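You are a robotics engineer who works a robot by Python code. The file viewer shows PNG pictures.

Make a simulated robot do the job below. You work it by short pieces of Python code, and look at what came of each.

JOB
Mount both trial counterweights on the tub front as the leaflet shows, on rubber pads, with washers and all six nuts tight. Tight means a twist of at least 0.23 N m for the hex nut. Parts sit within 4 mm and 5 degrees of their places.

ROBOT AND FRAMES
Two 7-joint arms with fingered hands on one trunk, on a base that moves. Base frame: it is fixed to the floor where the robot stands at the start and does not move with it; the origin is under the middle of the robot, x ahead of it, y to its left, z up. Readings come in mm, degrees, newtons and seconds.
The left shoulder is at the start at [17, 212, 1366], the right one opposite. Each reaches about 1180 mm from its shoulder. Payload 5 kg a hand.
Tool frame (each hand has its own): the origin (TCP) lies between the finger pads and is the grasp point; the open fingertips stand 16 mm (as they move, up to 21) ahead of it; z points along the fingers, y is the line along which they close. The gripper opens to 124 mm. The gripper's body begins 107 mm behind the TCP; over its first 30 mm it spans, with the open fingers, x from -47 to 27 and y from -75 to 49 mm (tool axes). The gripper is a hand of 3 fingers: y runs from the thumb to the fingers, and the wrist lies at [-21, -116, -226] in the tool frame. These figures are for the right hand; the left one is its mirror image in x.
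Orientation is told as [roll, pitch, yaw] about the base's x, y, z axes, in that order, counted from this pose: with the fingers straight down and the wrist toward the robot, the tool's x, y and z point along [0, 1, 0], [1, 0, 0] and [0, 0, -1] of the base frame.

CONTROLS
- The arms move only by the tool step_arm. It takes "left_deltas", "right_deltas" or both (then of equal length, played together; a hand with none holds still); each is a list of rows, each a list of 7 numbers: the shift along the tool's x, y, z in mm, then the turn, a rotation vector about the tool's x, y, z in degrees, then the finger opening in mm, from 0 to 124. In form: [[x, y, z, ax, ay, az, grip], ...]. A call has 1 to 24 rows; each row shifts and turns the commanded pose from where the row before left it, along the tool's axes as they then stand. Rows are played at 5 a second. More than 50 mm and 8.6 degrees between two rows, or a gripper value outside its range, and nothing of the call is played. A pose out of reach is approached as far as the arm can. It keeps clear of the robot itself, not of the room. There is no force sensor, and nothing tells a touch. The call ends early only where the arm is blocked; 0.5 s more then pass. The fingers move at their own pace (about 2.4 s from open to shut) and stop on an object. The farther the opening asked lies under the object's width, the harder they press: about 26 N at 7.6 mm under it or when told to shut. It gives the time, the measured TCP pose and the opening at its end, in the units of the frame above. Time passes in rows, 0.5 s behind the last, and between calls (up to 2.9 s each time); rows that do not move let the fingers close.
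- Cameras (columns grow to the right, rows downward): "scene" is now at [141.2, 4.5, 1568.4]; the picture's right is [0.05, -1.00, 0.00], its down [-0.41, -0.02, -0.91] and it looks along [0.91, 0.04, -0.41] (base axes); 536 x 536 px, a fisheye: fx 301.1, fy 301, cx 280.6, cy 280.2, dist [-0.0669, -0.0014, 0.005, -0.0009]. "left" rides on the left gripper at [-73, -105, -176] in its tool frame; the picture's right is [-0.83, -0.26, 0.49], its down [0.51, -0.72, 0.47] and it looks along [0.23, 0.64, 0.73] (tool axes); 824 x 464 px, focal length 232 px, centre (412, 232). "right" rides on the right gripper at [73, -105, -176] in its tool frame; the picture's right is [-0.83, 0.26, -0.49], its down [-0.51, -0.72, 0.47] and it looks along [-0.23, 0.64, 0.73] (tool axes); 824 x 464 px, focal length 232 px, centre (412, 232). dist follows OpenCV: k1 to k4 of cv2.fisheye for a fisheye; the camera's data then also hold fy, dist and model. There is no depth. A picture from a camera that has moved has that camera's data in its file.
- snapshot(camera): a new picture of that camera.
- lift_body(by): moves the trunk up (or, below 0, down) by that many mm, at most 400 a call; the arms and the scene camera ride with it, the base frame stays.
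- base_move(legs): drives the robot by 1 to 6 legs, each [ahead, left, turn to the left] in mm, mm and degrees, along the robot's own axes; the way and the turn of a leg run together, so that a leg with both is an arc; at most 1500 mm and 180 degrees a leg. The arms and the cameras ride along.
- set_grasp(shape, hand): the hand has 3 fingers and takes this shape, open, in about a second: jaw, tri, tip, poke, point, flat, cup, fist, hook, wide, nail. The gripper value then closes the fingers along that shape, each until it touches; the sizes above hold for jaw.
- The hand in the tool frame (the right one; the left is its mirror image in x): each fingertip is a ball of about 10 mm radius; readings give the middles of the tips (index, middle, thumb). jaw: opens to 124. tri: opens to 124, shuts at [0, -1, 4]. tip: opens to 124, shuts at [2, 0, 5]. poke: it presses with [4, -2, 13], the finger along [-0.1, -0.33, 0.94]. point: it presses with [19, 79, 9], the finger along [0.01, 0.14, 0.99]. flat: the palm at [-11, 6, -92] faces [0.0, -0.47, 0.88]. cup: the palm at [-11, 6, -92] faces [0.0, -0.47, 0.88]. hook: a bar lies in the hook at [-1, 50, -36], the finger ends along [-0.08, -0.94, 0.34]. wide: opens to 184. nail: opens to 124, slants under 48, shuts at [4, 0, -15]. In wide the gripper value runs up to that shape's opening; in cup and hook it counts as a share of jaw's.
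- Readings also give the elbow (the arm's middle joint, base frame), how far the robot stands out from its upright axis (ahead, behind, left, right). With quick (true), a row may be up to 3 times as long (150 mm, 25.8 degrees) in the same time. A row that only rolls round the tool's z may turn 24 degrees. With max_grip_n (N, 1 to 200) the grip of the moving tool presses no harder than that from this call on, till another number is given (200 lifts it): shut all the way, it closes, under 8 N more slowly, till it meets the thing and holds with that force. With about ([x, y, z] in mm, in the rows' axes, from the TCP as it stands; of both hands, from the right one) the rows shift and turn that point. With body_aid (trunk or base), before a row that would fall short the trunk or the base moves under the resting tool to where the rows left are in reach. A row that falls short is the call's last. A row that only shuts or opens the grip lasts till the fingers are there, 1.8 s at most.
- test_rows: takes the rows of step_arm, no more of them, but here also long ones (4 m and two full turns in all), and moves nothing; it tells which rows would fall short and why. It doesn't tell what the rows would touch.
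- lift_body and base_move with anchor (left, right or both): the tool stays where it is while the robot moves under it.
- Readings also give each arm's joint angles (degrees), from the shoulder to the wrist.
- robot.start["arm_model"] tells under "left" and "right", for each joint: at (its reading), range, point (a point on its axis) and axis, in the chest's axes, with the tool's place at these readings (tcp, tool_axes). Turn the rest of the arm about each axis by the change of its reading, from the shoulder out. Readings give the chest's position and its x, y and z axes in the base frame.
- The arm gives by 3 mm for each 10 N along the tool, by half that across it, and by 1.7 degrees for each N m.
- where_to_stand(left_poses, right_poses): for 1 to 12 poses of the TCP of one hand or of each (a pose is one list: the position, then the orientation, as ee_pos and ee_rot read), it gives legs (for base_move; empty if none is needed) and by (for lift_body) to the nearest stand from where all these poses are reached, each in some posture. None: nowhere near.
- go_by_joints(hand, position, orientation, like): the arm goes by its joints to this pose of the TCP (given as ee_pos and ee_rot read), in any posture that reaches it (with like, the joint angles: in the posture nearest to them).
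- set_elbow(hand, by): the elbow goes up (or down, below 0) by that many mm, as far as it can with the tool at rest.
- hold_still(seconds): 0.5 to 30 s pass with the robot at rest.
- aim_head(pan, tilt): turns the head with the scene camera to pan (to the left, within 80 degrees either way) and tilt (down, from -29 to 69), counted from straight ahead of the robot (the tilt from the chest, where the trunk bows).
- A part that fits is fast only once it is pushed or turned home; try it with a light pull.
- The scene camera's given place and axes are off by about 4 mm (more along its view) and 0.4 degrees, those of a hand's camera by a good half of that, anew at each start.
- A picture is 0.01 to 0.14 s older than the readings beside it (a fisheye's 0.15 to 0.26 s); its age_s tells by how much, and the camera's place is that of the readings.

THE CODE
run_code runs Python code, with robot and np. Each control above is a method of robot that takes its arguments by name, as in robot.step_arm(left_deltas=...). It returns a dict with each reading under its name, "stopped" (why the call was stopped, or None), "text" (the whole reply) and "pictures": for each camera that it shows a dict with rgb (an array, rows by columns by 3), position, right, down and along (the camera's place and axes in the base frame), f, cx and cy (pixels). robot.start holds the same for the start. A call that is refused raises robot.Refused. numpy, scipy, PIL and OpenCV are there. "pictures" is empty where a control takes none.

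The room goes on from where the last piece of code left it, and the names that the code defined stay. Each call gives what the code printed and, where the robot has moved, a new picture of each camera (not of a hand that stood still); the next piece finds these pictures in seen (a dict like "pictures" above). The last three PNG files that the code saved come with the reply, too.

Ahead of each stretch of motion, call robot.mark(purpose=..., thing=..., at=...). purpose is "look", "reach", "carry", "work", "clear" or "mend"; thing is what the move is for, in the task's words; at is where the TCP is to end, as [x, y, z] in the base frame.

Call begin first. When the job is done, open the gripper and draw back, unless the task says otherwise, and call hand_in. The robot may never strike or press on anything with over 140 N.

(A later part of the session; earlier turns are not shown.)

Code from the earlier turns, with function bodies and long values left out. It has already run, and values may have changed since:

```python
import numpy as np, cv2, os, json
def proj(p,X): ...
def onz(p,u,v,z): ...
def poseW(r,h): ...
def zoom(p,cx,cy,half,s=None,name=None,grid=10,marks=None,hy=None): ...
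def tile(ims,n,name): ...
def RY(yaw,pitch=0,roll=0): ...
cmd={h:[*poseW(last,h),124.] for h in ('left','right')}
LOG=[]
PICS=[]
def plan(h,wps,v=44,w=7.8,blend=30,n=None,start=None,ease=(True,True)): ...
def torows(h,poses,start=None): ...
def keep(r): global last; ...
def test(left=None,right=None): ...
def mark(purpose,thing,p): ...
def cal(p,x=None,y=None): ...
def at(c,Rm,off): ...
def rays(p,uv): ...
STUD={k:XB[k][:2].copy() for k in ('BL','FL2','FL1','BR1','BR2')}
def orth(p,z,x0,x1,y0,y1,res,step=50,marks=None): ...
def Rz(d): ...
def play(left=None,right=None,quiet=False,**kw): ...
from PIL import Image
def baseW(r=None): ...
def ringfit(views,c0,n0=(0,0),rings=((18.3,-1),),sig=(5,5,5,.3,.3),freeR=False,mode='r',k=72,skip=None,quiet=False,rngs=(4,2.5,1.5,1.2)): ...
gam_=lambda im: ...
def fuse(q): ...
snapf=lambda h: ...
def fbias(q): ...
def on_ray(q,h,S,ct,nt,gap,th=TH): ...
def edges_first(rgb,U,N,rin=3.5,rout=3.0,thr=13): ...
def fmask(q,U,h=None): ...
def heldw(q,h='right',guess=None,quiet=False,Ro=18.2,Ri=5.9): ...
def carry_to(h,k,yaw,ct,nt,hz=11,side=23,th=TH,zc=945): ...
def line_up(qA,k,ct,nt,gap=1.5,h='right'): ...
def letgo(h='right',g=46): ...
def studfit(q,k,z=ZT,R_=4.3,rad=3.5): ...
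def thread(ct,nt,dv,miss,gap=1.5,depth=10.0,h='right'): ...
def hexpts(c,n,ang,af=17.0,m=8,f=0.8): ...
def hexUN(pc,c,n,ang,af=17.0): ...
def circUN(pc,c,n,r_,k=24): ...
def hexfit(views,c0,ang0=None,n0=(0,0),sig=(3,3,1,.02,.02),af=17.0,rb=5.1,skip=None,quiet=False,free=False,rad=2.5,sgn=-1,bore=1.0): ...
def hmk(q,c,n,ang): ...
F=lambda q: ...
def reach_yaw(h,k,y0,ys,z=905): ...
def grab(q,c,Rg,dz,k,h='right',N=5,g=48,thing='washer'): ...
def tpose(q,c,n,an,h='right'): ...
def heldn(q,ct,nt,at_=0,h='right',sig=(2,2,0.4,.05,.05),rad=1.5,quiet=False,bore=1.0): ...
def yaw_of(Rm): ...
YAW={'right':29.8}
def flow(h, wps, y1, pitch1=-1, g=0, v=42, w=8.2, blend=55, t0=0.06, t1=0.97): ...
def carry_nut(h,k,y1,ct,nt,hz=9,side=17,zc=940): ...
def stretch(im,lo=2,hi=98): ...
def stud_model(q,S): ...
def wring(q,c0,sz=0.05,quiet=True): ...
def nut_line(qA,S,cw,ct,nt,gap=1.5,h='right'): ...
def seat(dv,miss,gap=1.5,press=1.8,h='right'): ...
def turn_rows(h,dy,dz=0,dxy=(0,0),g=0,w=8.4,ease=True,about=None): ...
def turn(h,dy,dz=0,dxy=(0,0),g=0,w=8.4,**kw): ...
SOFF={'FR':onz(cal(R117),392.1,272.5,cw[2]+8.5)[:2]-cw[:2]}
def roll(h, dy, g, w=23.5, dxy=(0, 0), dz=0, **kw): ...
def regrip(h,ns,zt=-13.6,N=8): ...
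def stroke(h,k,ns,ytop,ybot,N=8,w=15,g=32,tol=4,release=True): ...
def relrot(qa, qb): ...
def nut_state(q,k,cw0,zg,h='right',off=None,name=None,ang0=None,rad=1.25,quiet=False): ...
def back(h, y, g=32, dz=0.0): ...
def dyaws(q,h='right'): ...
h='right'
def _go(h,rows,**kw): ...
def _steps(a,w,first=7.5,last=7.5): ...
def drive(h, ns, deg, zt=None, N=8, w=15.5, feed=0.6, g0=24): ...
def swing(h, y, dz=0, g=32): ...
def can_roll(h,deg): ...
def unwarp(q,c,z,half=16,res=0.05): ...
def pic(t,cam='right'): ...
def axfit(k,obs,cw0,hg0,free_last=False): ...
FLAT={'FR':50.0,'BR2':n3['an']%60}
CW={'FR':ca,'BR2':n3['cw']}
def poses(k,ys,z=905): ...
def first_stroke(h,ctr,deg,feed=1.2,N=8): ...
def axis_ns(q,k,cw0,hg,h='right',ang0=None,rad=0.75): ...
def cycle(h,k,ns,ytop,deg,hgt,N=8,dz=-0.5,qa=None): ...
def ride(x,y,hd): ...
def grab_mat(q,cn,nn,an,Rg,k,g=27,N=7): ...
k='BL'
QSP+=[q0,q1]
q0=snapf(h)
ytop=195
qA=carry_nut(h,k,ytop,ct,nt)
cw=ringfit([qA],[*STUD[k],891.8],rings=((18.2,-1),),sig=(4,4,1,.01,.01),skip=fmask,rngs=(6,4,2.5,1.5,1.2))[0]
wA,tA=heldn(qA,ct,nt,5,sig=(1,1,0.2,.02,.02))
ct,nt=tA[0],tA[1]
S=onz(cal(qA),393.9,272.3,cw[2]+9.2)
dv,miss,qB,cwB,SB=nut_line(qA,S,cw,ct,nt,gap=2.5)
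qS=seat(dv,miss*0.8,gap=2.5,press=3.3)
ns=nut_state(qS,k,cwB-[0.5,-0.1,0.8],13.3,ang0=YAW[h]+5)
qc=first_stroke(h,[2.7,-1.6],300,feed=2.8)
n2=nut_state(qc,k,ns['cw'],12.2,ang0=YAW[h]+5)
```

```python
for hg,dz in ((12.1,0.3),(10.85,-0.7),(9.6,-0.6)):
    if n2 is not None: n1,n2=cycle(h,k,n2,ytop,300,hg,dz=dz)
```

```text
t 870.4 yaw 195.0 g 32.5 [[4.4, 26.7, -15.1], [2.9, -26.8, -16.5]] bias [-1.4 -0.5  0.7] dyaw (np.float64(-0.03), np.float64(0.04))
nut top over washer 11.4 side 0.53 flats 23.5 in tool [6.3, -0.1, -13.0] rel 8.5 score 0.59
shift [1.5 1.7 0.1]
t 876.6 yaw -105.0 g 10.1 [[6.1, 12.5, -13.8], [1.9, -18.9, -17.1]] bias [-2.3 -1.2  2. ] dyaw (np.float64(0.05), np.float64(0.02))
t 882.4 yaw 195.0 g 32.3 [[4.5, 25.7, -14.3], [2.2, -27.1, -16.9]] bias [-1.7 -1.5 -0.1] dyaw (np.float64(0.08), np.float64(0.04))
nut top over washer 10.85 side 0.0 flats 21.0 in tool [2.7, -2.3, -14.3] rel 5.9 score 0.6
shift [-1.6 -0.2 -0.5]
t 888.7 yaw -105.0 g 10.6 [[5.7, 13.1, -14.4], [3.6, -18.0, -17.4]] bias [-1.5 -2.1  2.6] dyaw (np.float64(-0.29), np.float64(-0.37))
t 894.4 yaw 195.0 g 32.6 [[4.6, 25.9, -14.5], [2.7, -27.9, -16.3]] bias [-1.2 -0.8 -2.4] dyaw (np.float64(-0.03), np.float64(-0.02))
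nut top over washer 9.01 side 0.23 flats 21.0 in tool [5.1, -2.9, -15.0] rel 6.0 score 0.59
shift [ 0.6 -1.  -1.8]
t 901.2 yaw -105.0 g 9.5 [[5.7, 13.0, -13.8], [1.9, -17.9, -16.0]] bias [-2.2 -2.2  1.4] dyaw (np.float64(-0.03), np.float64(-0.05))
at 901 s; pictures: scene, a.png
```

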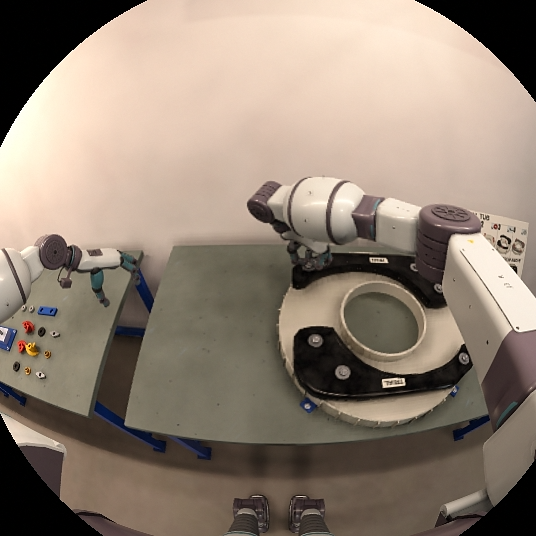

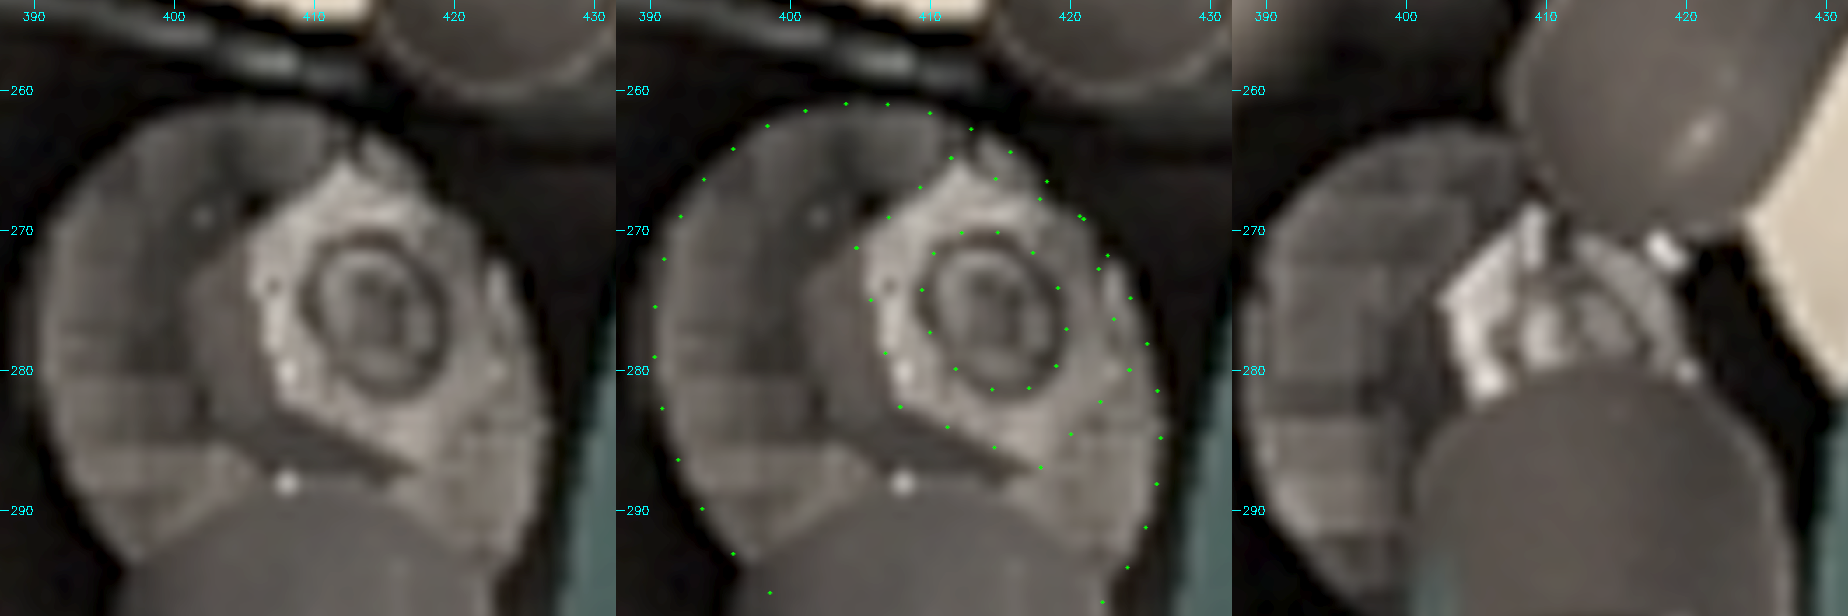

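```python
n1,n2=cycle(h,k,n2,ytop,270,8.2,dz=0.2,N=9)
if n2 is not None:
    mark('clear','hex nut',cmd[h][0])
    qd=swing(h,YAW[h],g=30); n3=axis_ns(qd,k,n2['cw'],7.3)
    tile([gam_(zoom(n2['qc'],410,276,22,14)),gam_(zoom(qd,410,276,22,14)),n3['im']],3,'a.png'); print('if it had followed',(YAW[h]+7)%60)
    FLAT['BL']=n3['an']%60; CW['BL']=n3['cw']; print(FLAT,CW,SOFF)
```

```text
t 907.1 yaw 195.0 g 31.3 [[4.8, 26.6, -14.7], [2.7, -27.5, -16.1]] bias [-1.  -1.6  0.3] dyaw (np.float64(0.0), np.float64(-0.05))
nut top over washer 8.28 side 0.48 flats 18.5 in tool [4.1, -0.9, -9.9] rel 3.5 score 0.54
shift [-0.6  0.9  2.8]
t 913.0 yaw -75.0 g 9.9 [[6.4, 13.7, -13.6], [0.7, -18.2, -15.9]] bias [-0.5 -2.9  2.7] dyaw (np.float64(0.26), np.float64(0.29))
t 914.5 yaw -75.0 g 31.1 [[4.6, 25.7, -13.9], [1.9, -26.1, -16.5]] bias [-0.8 -0.7 -1.2] dyaw (np.float64(0.37), np.float64(0.42))
nut top over washer 7.68 side 0.35 flats 20.0 in tool [4.8, -3.1, -13.7] rel -25.4 score 0.48
if it had followed 52.0
{'FR': 50.0, 'BR2': np.float64(35.0), 'BR1': np.float64(35.0), 'FL2': np.float64(2.5), 'FL1': np.float64(45.0), 'BL': np.float64(20.0)} {'FR': array([ 153.5, -928.8,  891.8]), 'BR2': array([ 405.7, -925.1,  892.2]), 'BR1': array([ 493.3, -864.5,  892.5]), 'FL2': array([ 235.2, -514. ,  892.8]), 'FL1': array([ 146.8, -574.5,  891.7]), 'BL': array([ 489.6, -507.7,  892.7])} {'FR': array([-0.4, -0.6]), 'BR2': array([-0.5,  0.3]), 'BR1': array([ 0. , -0.4]), 'FL2': array([-0.5, -0.2]), 'FL1': array([-0.4, -0.3]), 'BL': array([-1.2, -0.1])}
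at 915 s; pictures: scene, right, a.png
```

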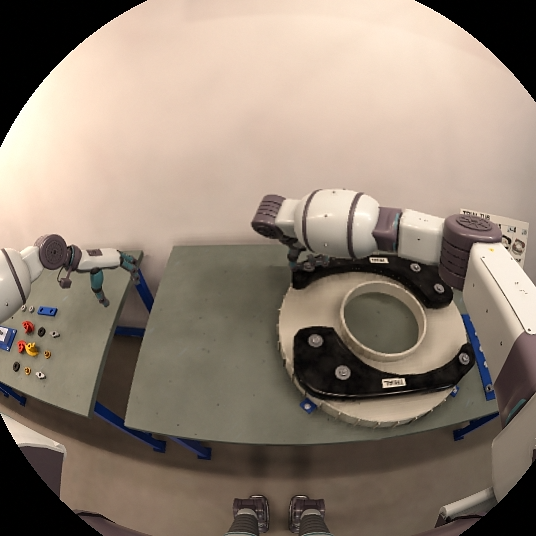

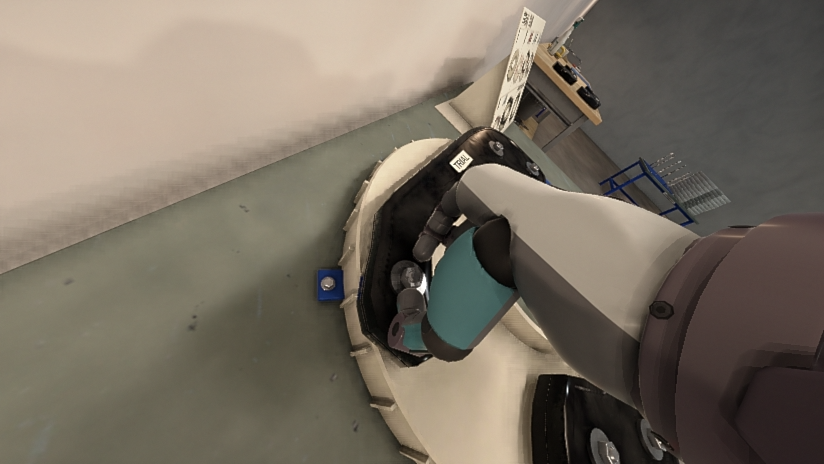

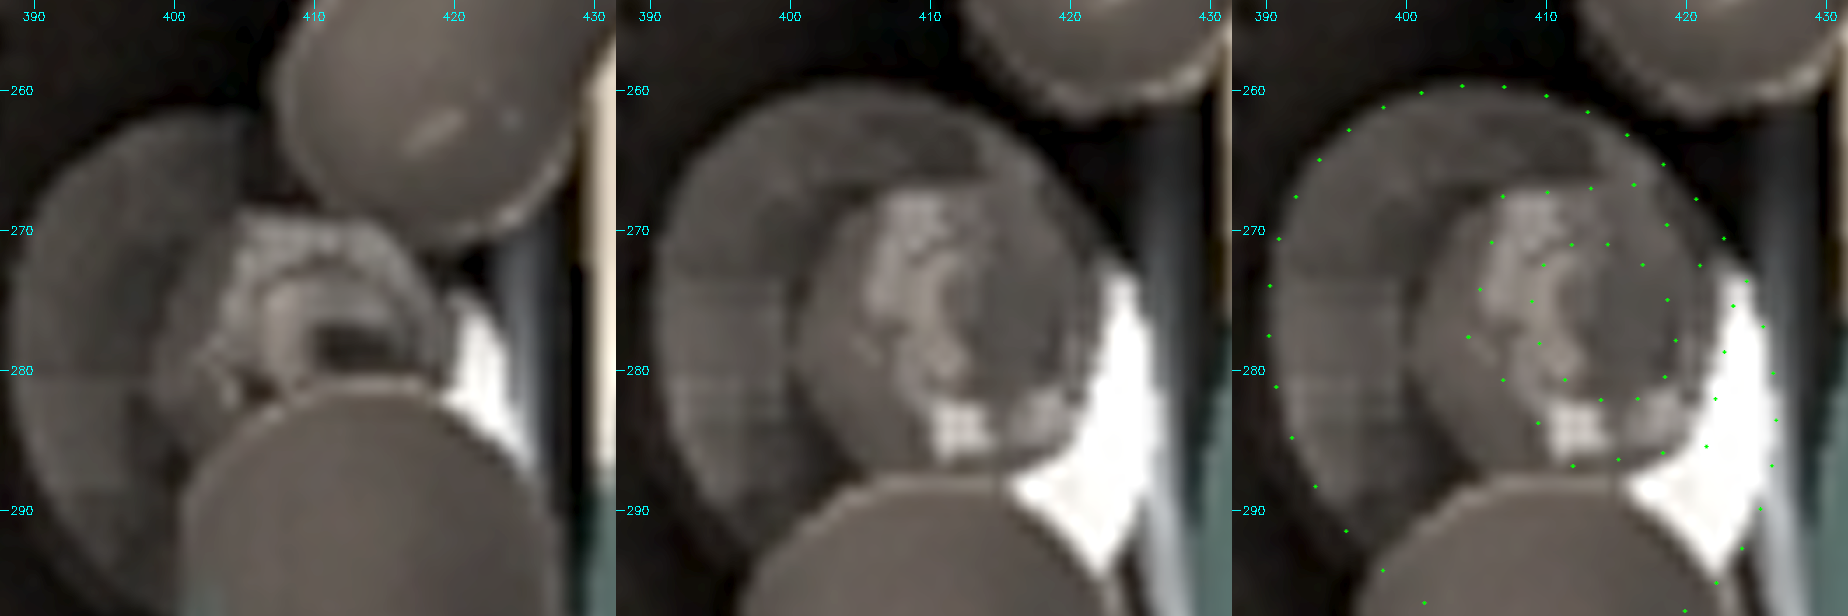

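```python
V=[pic(762.7),QSP[0],QSP[1],QSP[2],fuse(PICS[162]) if 'cmd' not in PICS[162] else PICS[162],fuse(PICS[9]) if 'cmd' not in PICS[9] else PICS[9]]
ims=[]
for q_ in V:
    u=proj(cal(q_),np.array([77,-1265,803.])); print(q_['read']['t'],np.round(u),np.round(cal(q_)['position']))
    ims.append(gam_(zoom(q_,u[0],u[1],40,8)))
tile(ims[:4],2,'a.png'); tile(ims[4:],2,'b.png')
jt=[(r_['right_grip_width'],r_['right_fingertips']) for r_ in LOG if r_.get('right_shape')=='jaw']
seen_=set()
for g_,t_ in sorted(jt,key=lambda a:a[0]):
    if g_<70 and round(g_/4) not in seen_: seen_.add(round(g_/4)); print(g_,t_)
```

```text
762.7 [340. 284.] [   74. -1343.   982.]
840.5 [297. 344.] [   75. -1294.   978.]
841.8 [298. 334.] [   79. -1295.   958.]
844.9 [288. 339.] [   82. -1293.   983.]
334.3 [342. 385.] [   41. -1237.   958.]
26.5 [160. 202.] [   -8. -1330.   949.]
0.0 [[8.7, 7.2, 4.7], [-14.7, 3.5, 4.2], [0.1, -5.2, 2.0]]
37.1 [[7.5, 28.3, 5.3], [-16.5, 24.7, 5.0], [-2.2, -31.3, 2.0]]
38.1 [[7.5, 28.3, 5.3], [-16.5, 24.7, 5.0], [-0.9, -30.8, 1.7]]
43.7 [[8.1, 30.7, 4.7], [-16.3, 31.8, 5.3], [-1.6, -38.8, 4.4]]
47.3 [[8.1, 30.7, 4.7], [-15.7, 31.3, 4.8], [-0.5, -38.3, 4.0]]
52.2 [[7.7, 35.2, 5.3], [-16.0, 33.0, 5.2], [-0.4, -39.6, 4.2]]
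at 915 s; pictures: a.png, b.png
```

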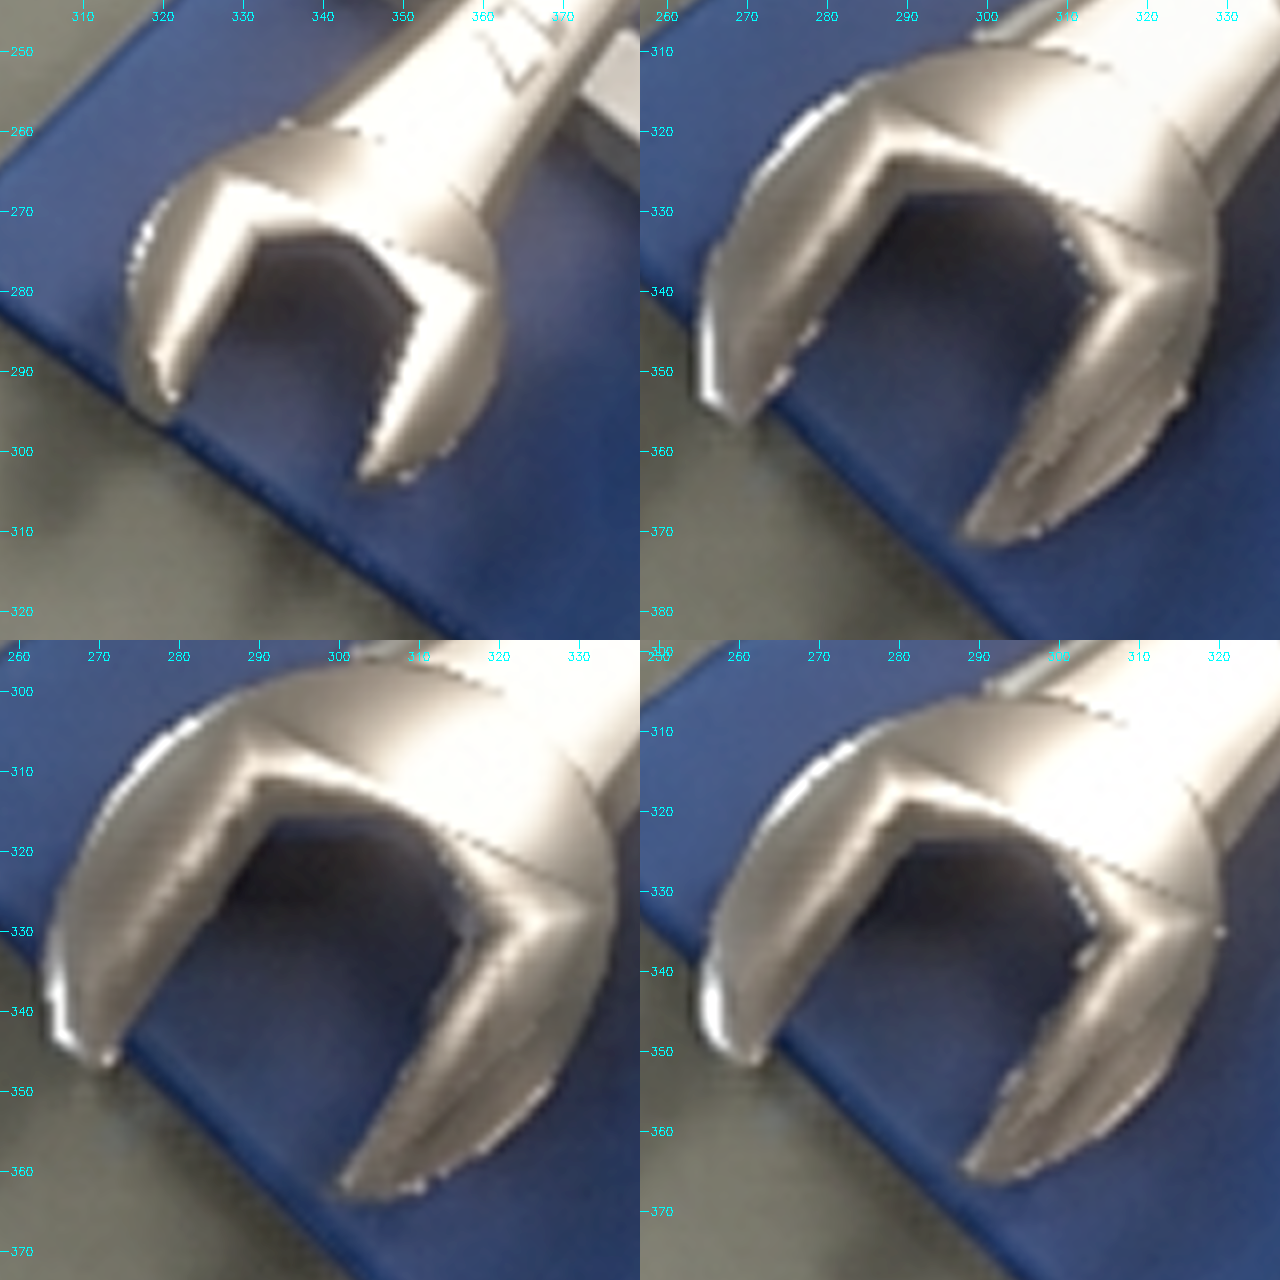

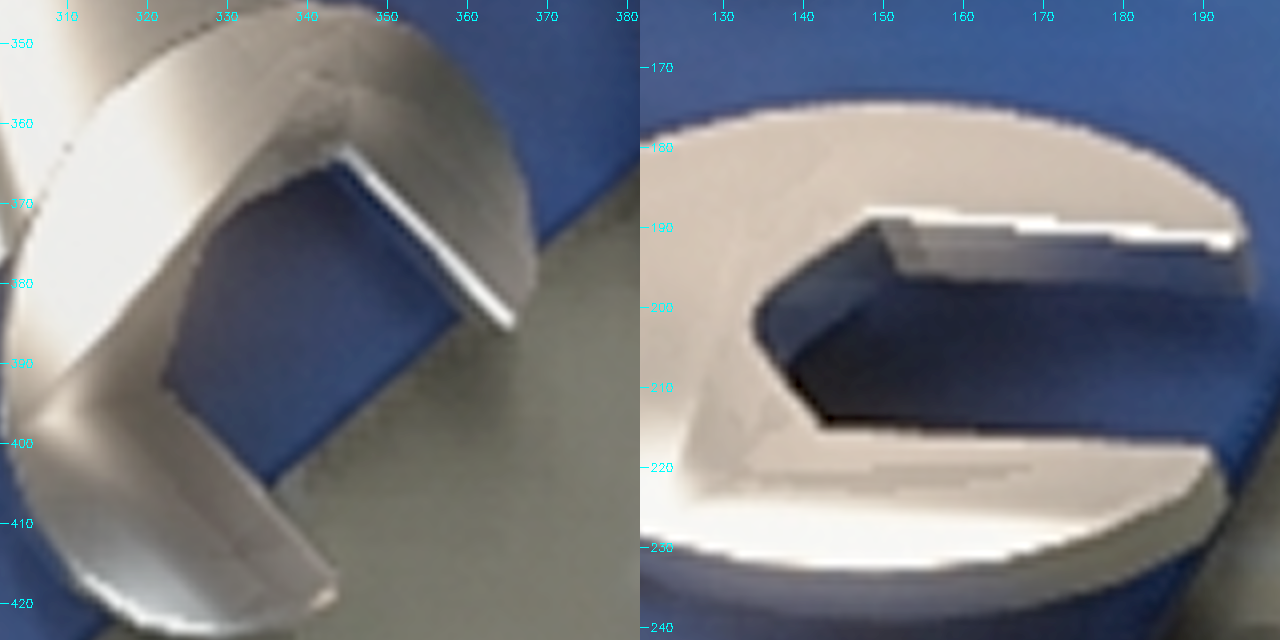

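```python
def tri2(obs):
    A=np.zeros((3,3)); b=np.zeros(3)
    for q_,u in obs:
        pc=cal(q_); d=rays(pc,np.array([u],float))[0]; d=d/np.linalg.norm(d); M=np.eye(3)-np.outer(d,d); A+=M; b+=M@pc['position']
    X=np.linalg.solve(A,b); return X,[np.round(proj(cal(q_),X)-u,1).tolist() for q_,u in obs]
JP={'A':[(321.5,294.3),(269.3,356.3),(271.2,346.7),(261.5,351.3),(343.5,419),(190.8,217.3)],'B':[(344.7,302.6),(296.8,370.5),(300,362),(287.8,364.5),(365.7,385),(193.5,192.5)],'C':[(331.5,273),(289,328),(291.8,316.5),(281,323.5),(322,392.3),(142.2,215)],'D':[(352.3,282),(313.7,340),(317.3,330.5),(305.5,335.5),(344.3,363.3),(149.3,188.7)]}
J={}
for n_,us in JP.items():
    J[n_],e=tri2(list(zip(V,us))); print(n_,np.round(J[n_],1),e)
print(np.linalg.norm(J['A']-J['B']),np.linalg.norm(J['C']-J['D']),np.linalg.norm(J['A']-J['C']),np.linalg.norm(J['B']-J['D']))
V2=[V[0],V[1],V[2],V[4],pic(850.0) if any(abs(q_['read']['t']-850)<0.05 for q_ in PICS if q_['cam']=='right') else q0,fuse(PICS[169]) if 'cmd' not in PICS[169] else PICS[169]]
for nm,z in (('a.png',800),('b.png',804)):
    tile([gam_(orth(q_,z,55,105,-1290,-1050,0.2,step=10)) for q_ in V2],1,nm)
```

```text
A [   71.  -1278.7   802.6] [[0.8, -0.4], [0.7, 0.9], [-3.0, 1.1], [-0.6, 0.4], [0.8, -1.2], [-2.8, 0.8]]
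B [   88.4 -1274.    801.4] [[-0.2, 0.2], [0.7, -0.2], [-1.0, 0.7], [0.5, 0.3], [-0.0, 0.6], [-1.4, -0.1]]
C [   66.7 -1261.5   803. ] [[0.6, 0.2], [0.9, 0.4], [-1.4, 0.3], [0.2, 0.3], [0.1, 1.2], [-3.2, 0.6]]
D [   83.5 -1256.7   801.5] [[-0.1, -0.1], [0.5, 0.7], [-0.1, 0.3], [-0.1, 0.6], [0.3, 0.8], [-3.3, 0.4]]
18.056308164649675 17.575644811253863 17.703793913293044 17.927111300879876
at 915 s; pictures: a.png, b.png
```

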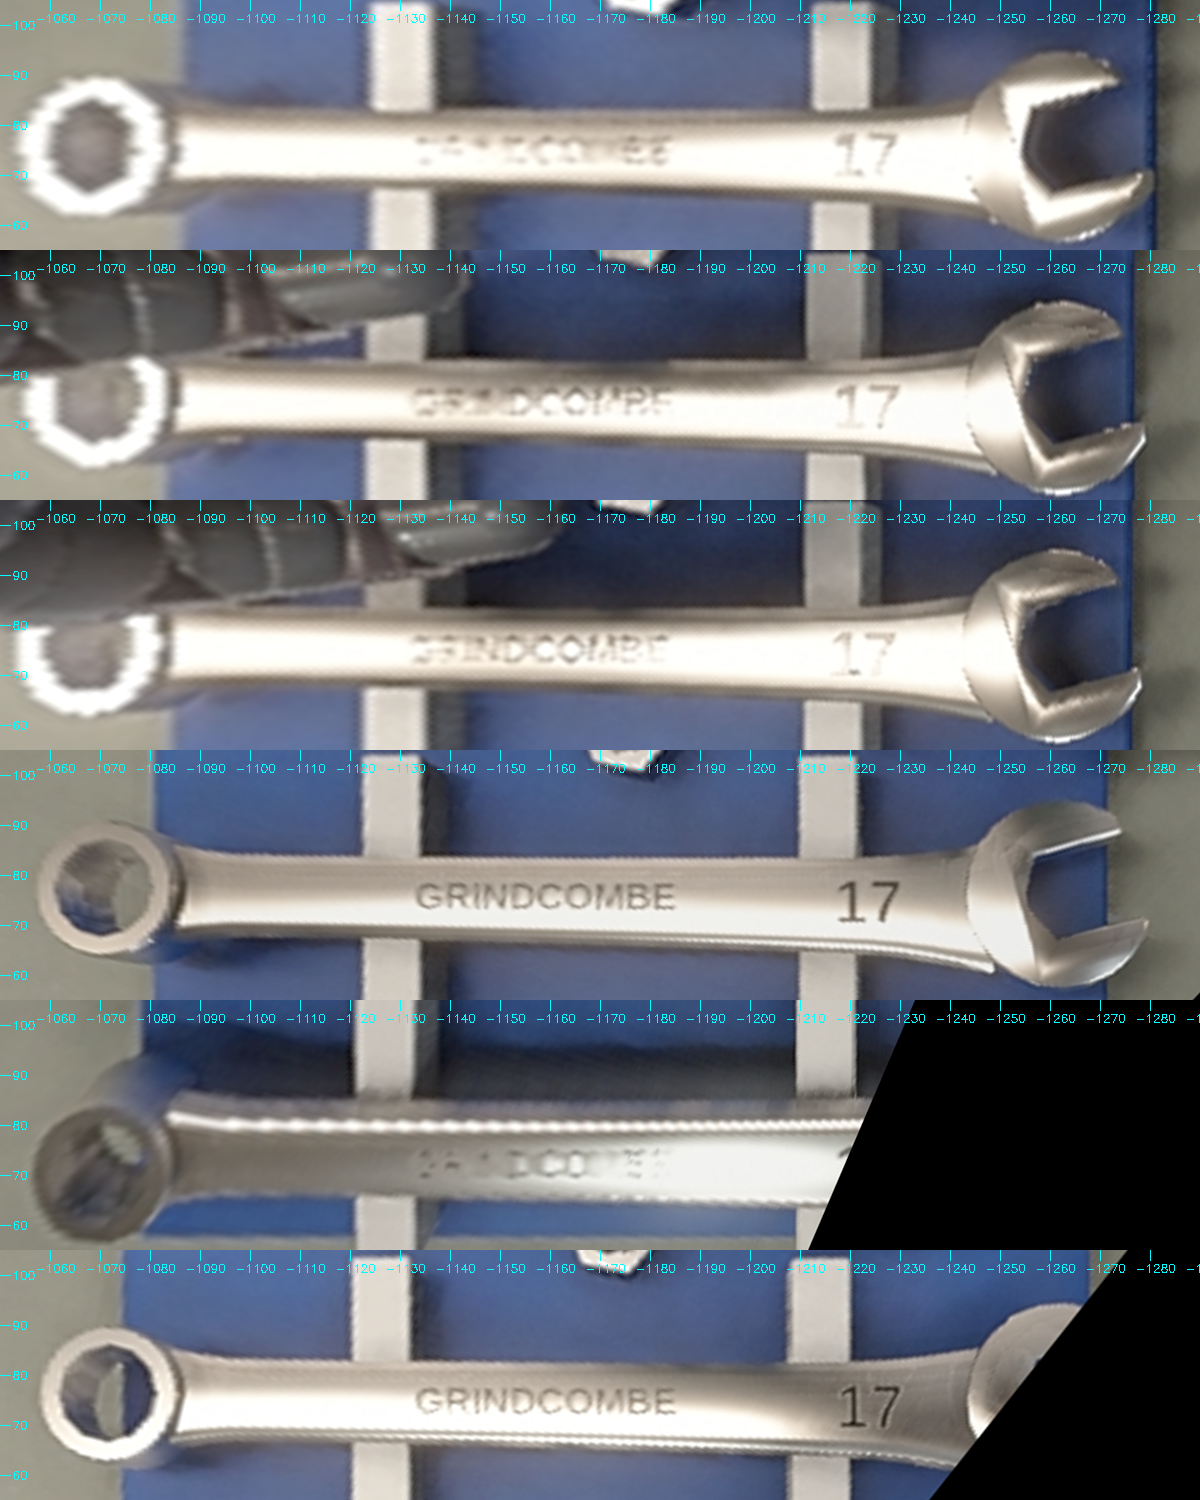

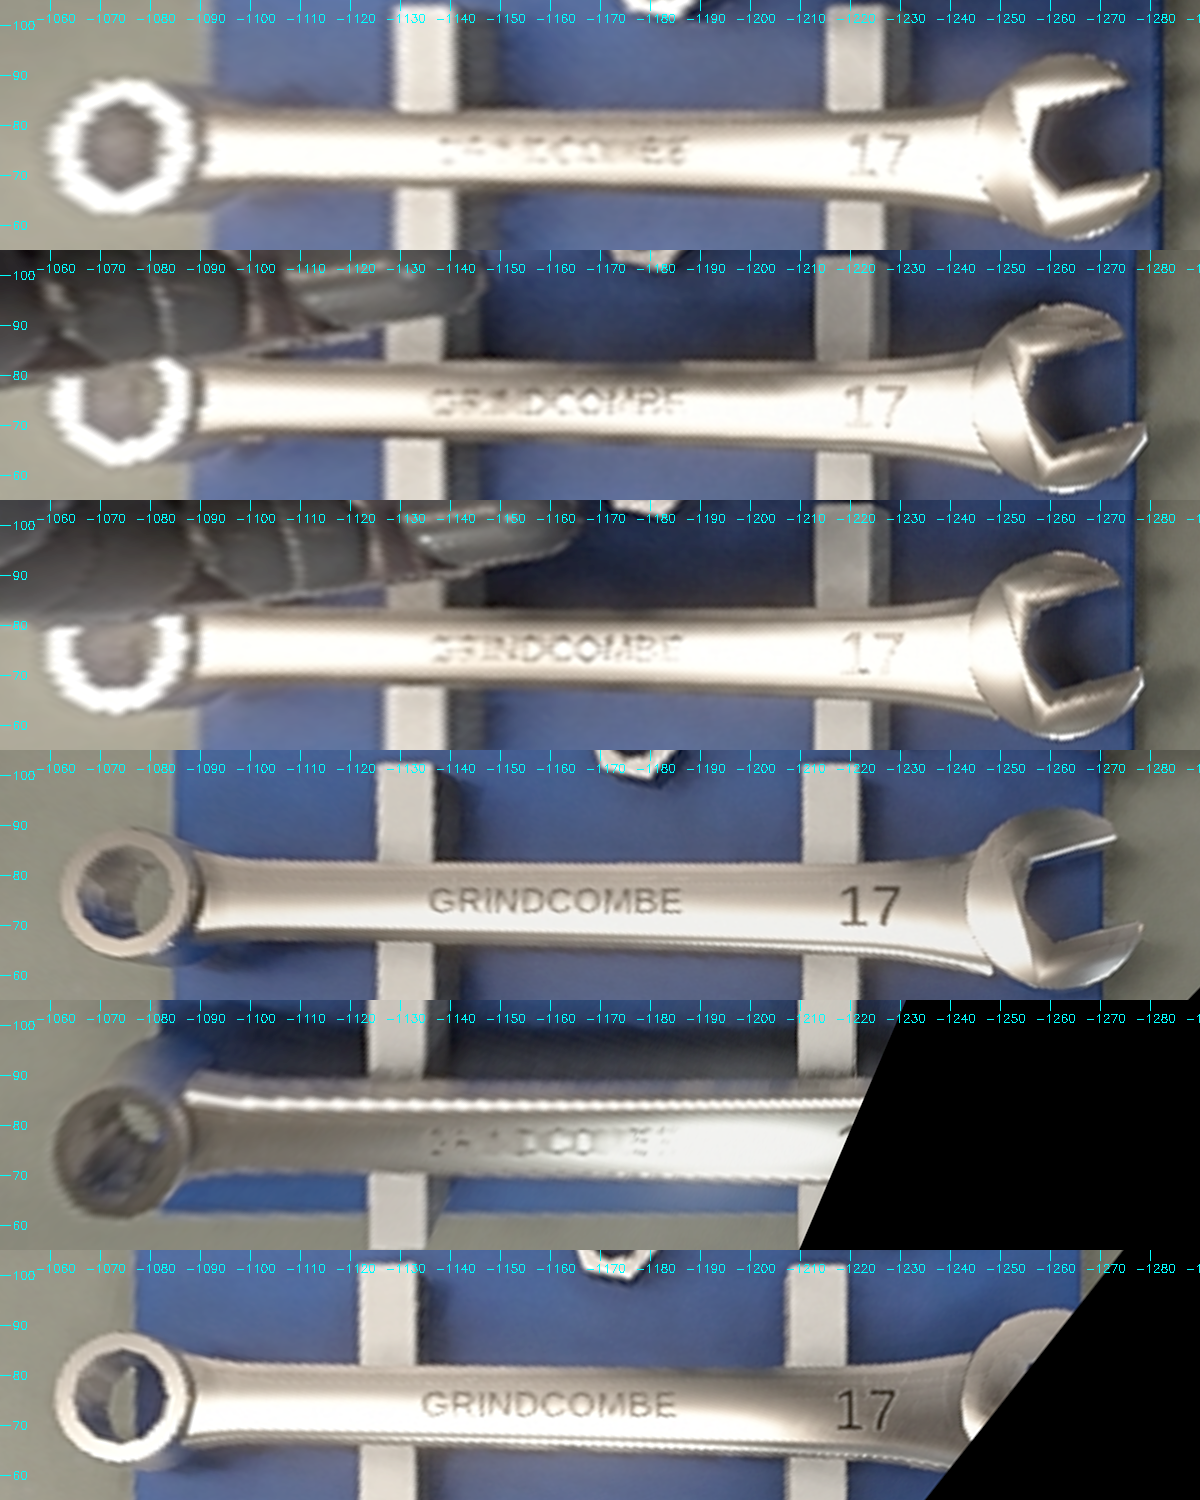

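```python
scs=[q_ for q_ in PICS if q_['cam']=='scene']; print([q_['read']['t'] for q_ in scs][-5:])
sc=scs[-1]
mk=[STUD[k_] for k_ in STUD]+[np.array(STUD[k_])+88*np.array([np.cos(a),np.sin(a)]) for k_ in STUD for a in np.radians(np.arange(0,360,15))]
Image.fromarray(gam_(orth(sc,888.8,-20,680,-1120,-320,0.6,step=50,marks=mk))).save('a.png')
# ring of the tub, from hand camera pictures
Vr=[pic(694.8),pic(771.7),pic(612.1)]
for z0 in (880,):
    print(ringfit(Vr,[323,-719.5,z0],rings=((120,0),),sig=(5,5,15,.001,.001),freeR=True,skip=fmask,rngs=(10,6,3,2),k=120))
tile([gam_(orth(q_,z,180,470,-865,-575,0.5,step=50)) for z in (875,890) for q_ in Vr],3,'b.png')
```

```text
[316.5, 318.6, 325.8, 331.8, 685.8]
c [322.56, -719.61, 877.92] tilt 0.0 toward -127 R [123.79] inl 149 / 260 med 0.43
(array([ 322.6, -719.6,  877.9]), array([-0., -0.,  1.]), array([123.8]))
at 915 s; pictures: a.png, b.png
```

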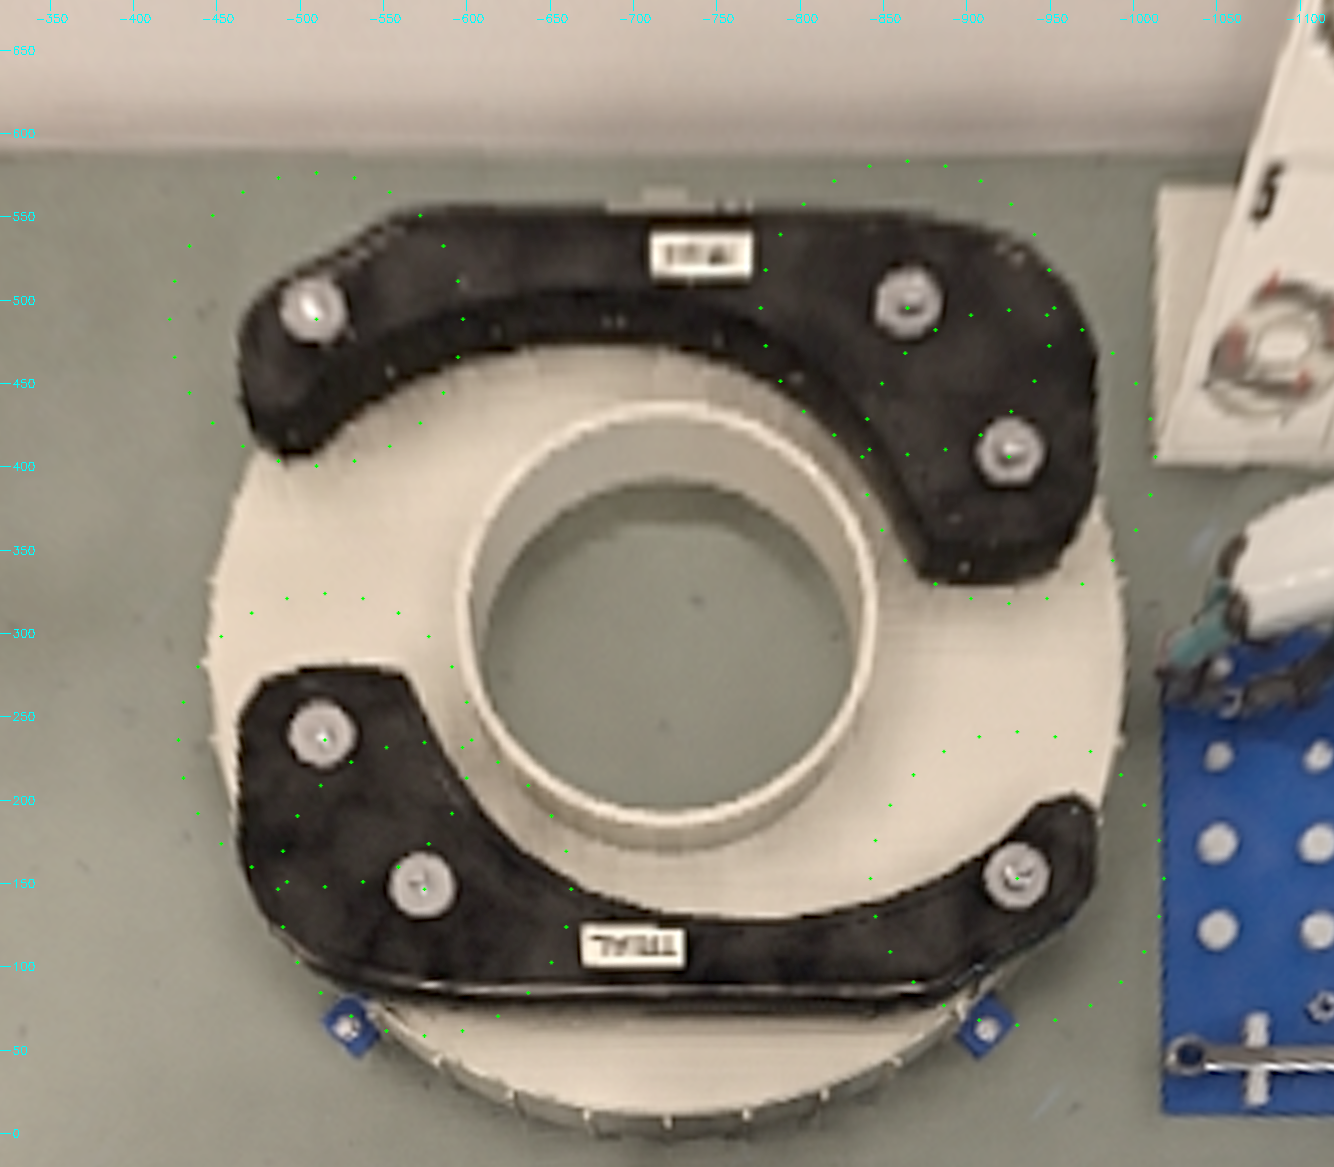

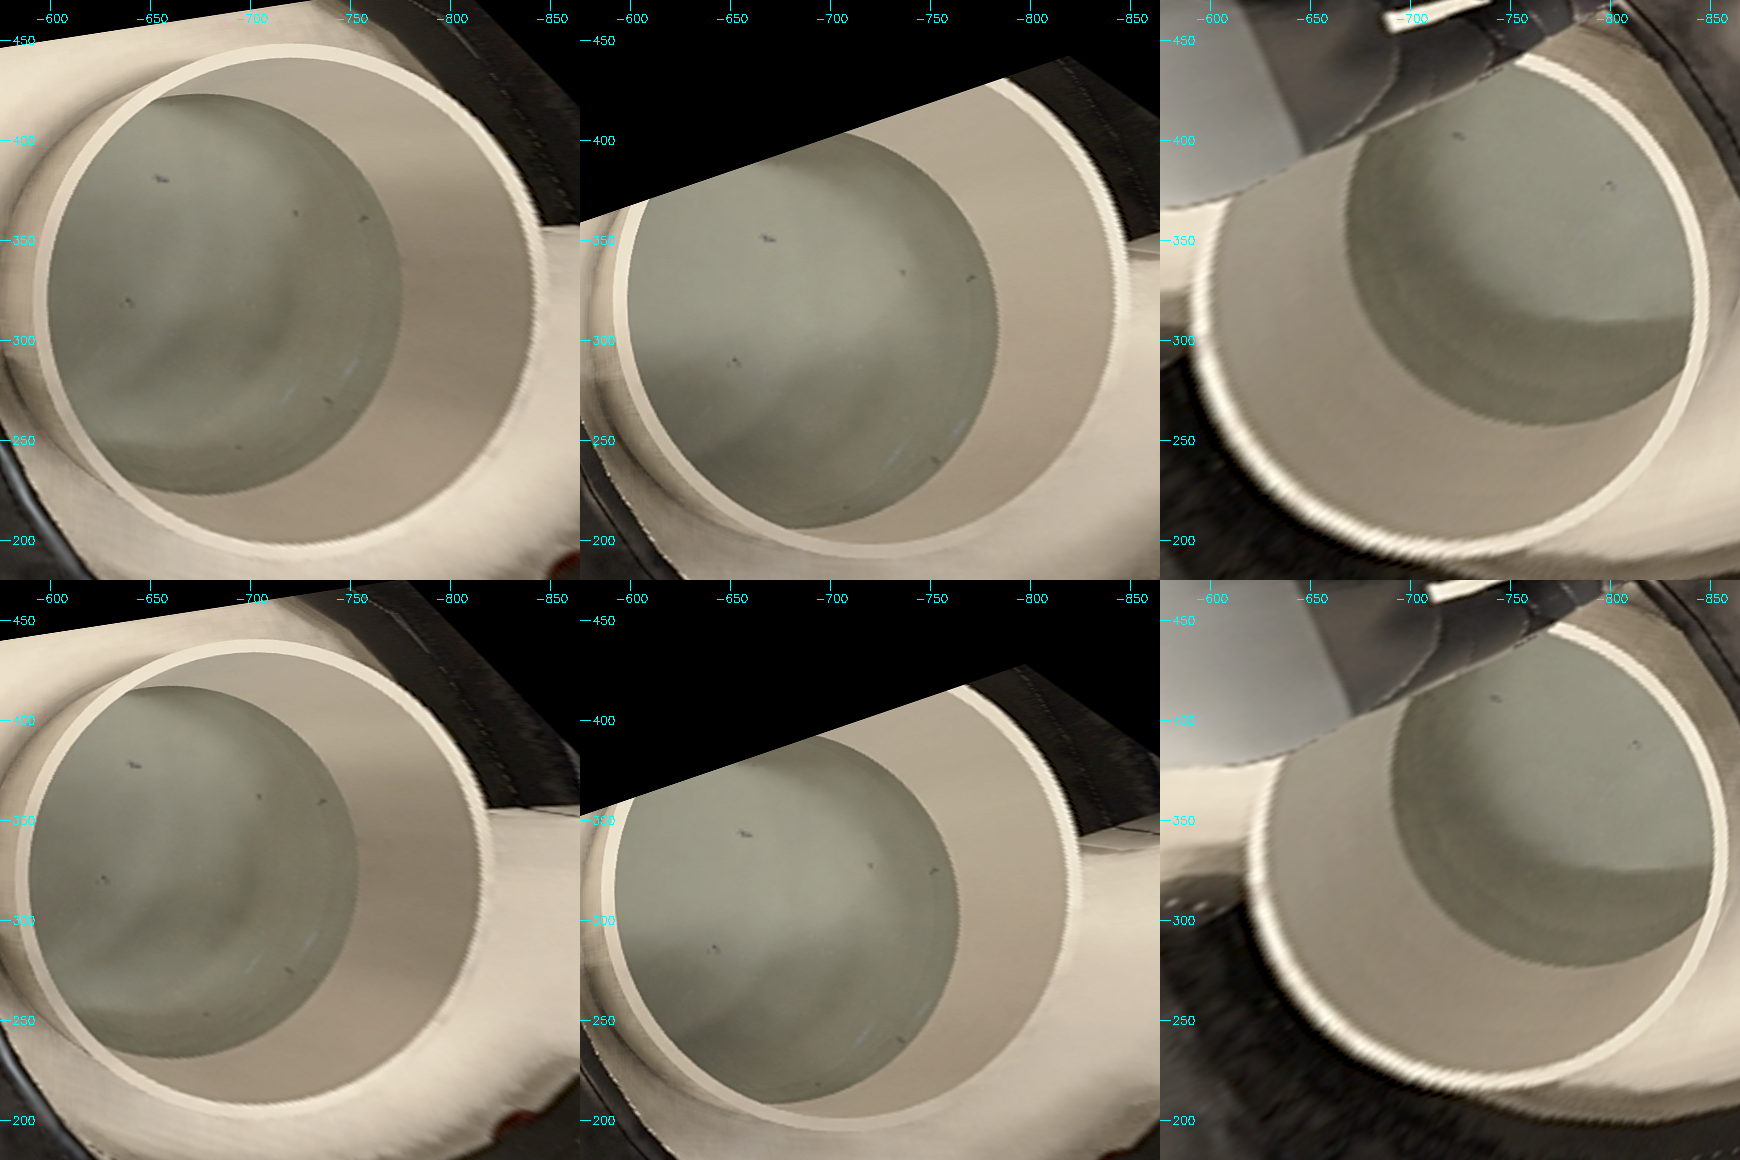

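```python
print(robot.start.get('stands out'), robot.start.get('right_ee_pos'))
JT=np.array([88,-1.0,4.5])
def arc(k,y0,y1,sh,n=3): return [[at(np.r_[STUD[k],896.5]+np.r_[sh,0],RY(y),JT),RY(y),20] for y in np.linspace(y0,y1,n)]
def tst(P):
    out=[]; y=None
    t=robot.test_rows(right_deltas=torows(h,P)); return t['text'].split('\n')[0][:260]
b=np.array(baseW()[:2])
for bx,by in ((-267,-429),(-262,-730),(-240,-730)):
    sh=b-[bx,by]; print('base',bx,by)
    pre=[[np.r_[np.array([300,-800])+sh,950],RY(20),30],[np.r_[np.array([150,-1100])+sh,950],RY(110),30],[np.r_[np.array([75,-1176])+sh,804],RY(179),30]]
    print(' pick+FR+BR2',tst(pre+arc('FR',154,115,sh,2)+arc('BR2',199,160,sh,2)))
    print(' BR1 199',tst(pre+arc('BR2',199,160,sh,2)+arc('BR1',199,135,sh,5)))
    print(' BR1 -101',tst(arc('BR1',-101,-165,sh,5)))
    print(' BL,FL',tst(arc('BL',4,-65,sh)+arc('FL2',47,107,sh,2)+arc('FL2',80,35,sh,2)+arc('FL1',89,10,sh)))
```

```text
[828.0, 260.0, 605.0, 535.0] [733.7, -362.8, 1045.6]
base -267 -429
 pick+FR+BR2 right hand would fall short: row 3, 4 (row 3: joint 7 at its end (1 is at the shoulder); short by 36.0 mm and 14.0 degrees; another posture of the arm reaches the last pose; with body_aid the robot looks for a place from which the rows are in reach)
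 BR1 199 right hand would fall short: row 3, 4, 6, 7, 9, 10 (row 3: joint 7 at its end (1 is at the shoulder); short by 36.0 mm and 14.0 degrees; the last pose is in reach with the trunk moved by -50.0 mm; with body_aid the robot looks for a place from which the rows a
 BR1 -101 right hand would fall short: row 5 (row 5: joint 3, 7 at its end (1 is at the shoulder); short by 17.0 mm and 12.0 degrees; another posture of the arm reaches the last pose; with body_aid the robot looks for a place from which the rows are in reach)
 BL,FL every row is in reach
base -262 -730
 pick+FR+BR2 every row is in reach
 BR1 199 right hand would fall short: row 9, 10 (row 9: the arm is stretched; short by 21.0 mm and 13.0 degrees; the last pose is in reach with the trunk moved by -150.0 mm; with body_aid the robot looks for a place from which the rows are in reach)
 BR1 -101 right hand would fall short: row 3, 4, 5 (row 3: joint 3, 7 at its end (1 is at the shoulder); short by 17.0 mm and 12.0 degrees; another posture of the arm reaches the last pose; with body_aid the robot looks for a place from which the rows are in reach)
 BL,FL every row is in reach
base -240 -730
 pick+FR+BR2 every row is in reach
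 BR1 199 every row is in reach
 BR1 -101 right hand would fall short: row 2, 3, 4, 5 (row 2: joint 6, 7 at its end (1 is at the shoulder); short by 11.0 mm and 7.0 degrees; another posture of the arm reaches the last pose; with body_aid the robot looks for a place from which the rows are in reach)
 BL,FL every row is in reach
at 915 s; pictures: scene
```

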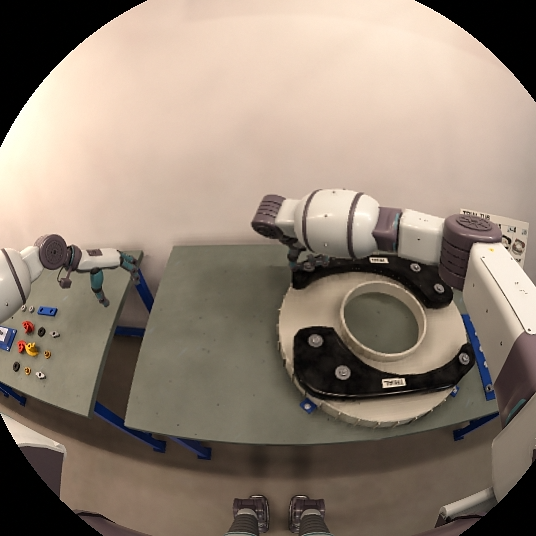

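```python
q_=pic(762.7); pc=cal(q_); o=pc['position']
for nm,us,yy in (('right leg',[(403,5),(396,40),(392,75),(390,112),(365,140)],-530),('left leg',[(425,5),(420,40),(412,75),(408,100)],-330)):
    for u in us:
        d=rays(pc,np.array([u],float))[0]; print(nm,u,np.round(o+d*(yy-o[1])/d[1]))
q_=pic(612.1); Image.fromarray(gam_(zoom(pic(762.7),390,80,80,6,grid=20))).save('a.png')
q_=pic(694.8); Image.fromarray(gam_(pic(840.5)['rgb'])).save('b.png')
```

```text
right leg (403, 5) [-259. -530.  815.]
right leg (396, 40) [-240. -530.  739.]
right leg (392, 75) [-209. -530.  654.]
right leg (390, 112) [-161. -530.  550.]
right leg (365, 140) [-201. -530.  384.]
left leg (425, 5) [-273. -330.  816.]
left leg (420, 40) [-237. -330.  732.]
left leg (412, 75) [-206. -330.  625.]
left leg (408, 100) [-173. -330.  539.]
at 915 s; pictures: a.png, b.png
```

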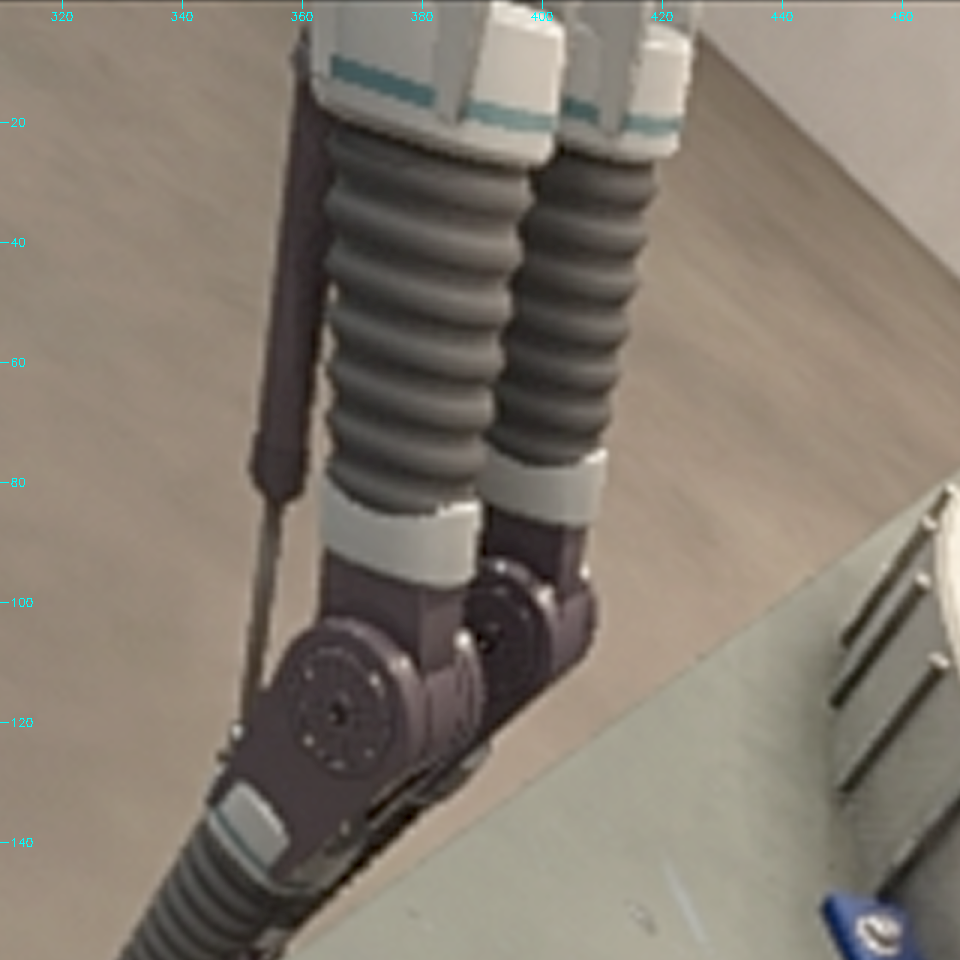

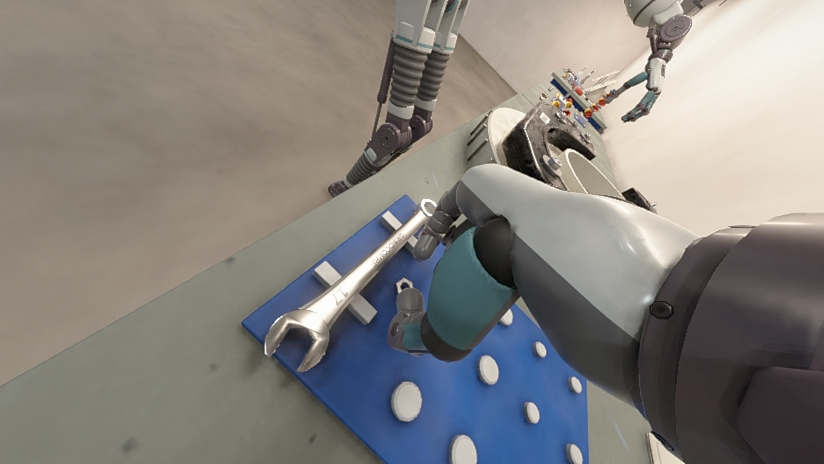

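```python
mark('reach','spanner',np.array([75,-1176,804.]))
p0=cmd[h][0].copy()
path=plan(h,[(np.r_[p0[:2],945],RY(-72),32),(np.array([330,-560,960.]),RY(-15),50)],v=44,blend=35); t=test(right=path); assert 'every row' in t['text']
r=play(right=path,quiet=True); YAW[h]=-15
r=robot.set_grasp(shape='jaw',hand='right'); keep(r); cmd[h][2]=r['right_grip_width']; print(r['right_grip_width'],r['right_fingertips'])
r=ride(-230,-725,0.5); q2=snapf(h); print(r['t'],fbias(q2),dyaws(q2),YAW,poseW(r,'left')[0],cmd[h][0])
```

```text
10 rows: every row is in reach
right fingertips at the last pose, as now bent (base frame): [[1187.0, -298.0, 973.0], [1168.0, -326.0, 1017.0], [1142.0, -323.0, 975.0]]
113.9 [[7.7, 71.4, 3.9], [-14.2, 64.0, 5.2], [1.2, -70.6, 3.4]]
base [-229.9 -715.9    0.6] None
921.3 [-1.2 -6.3 -0.5] (np.float64(-0.1), np.float64(-0.09)) {'right': np.float64(-14.600000000000001)} [ 358.8 -276.7  965.1] [ 367.7 -842.9  960. ]
at 921 s; pictures: scene, right, left
```

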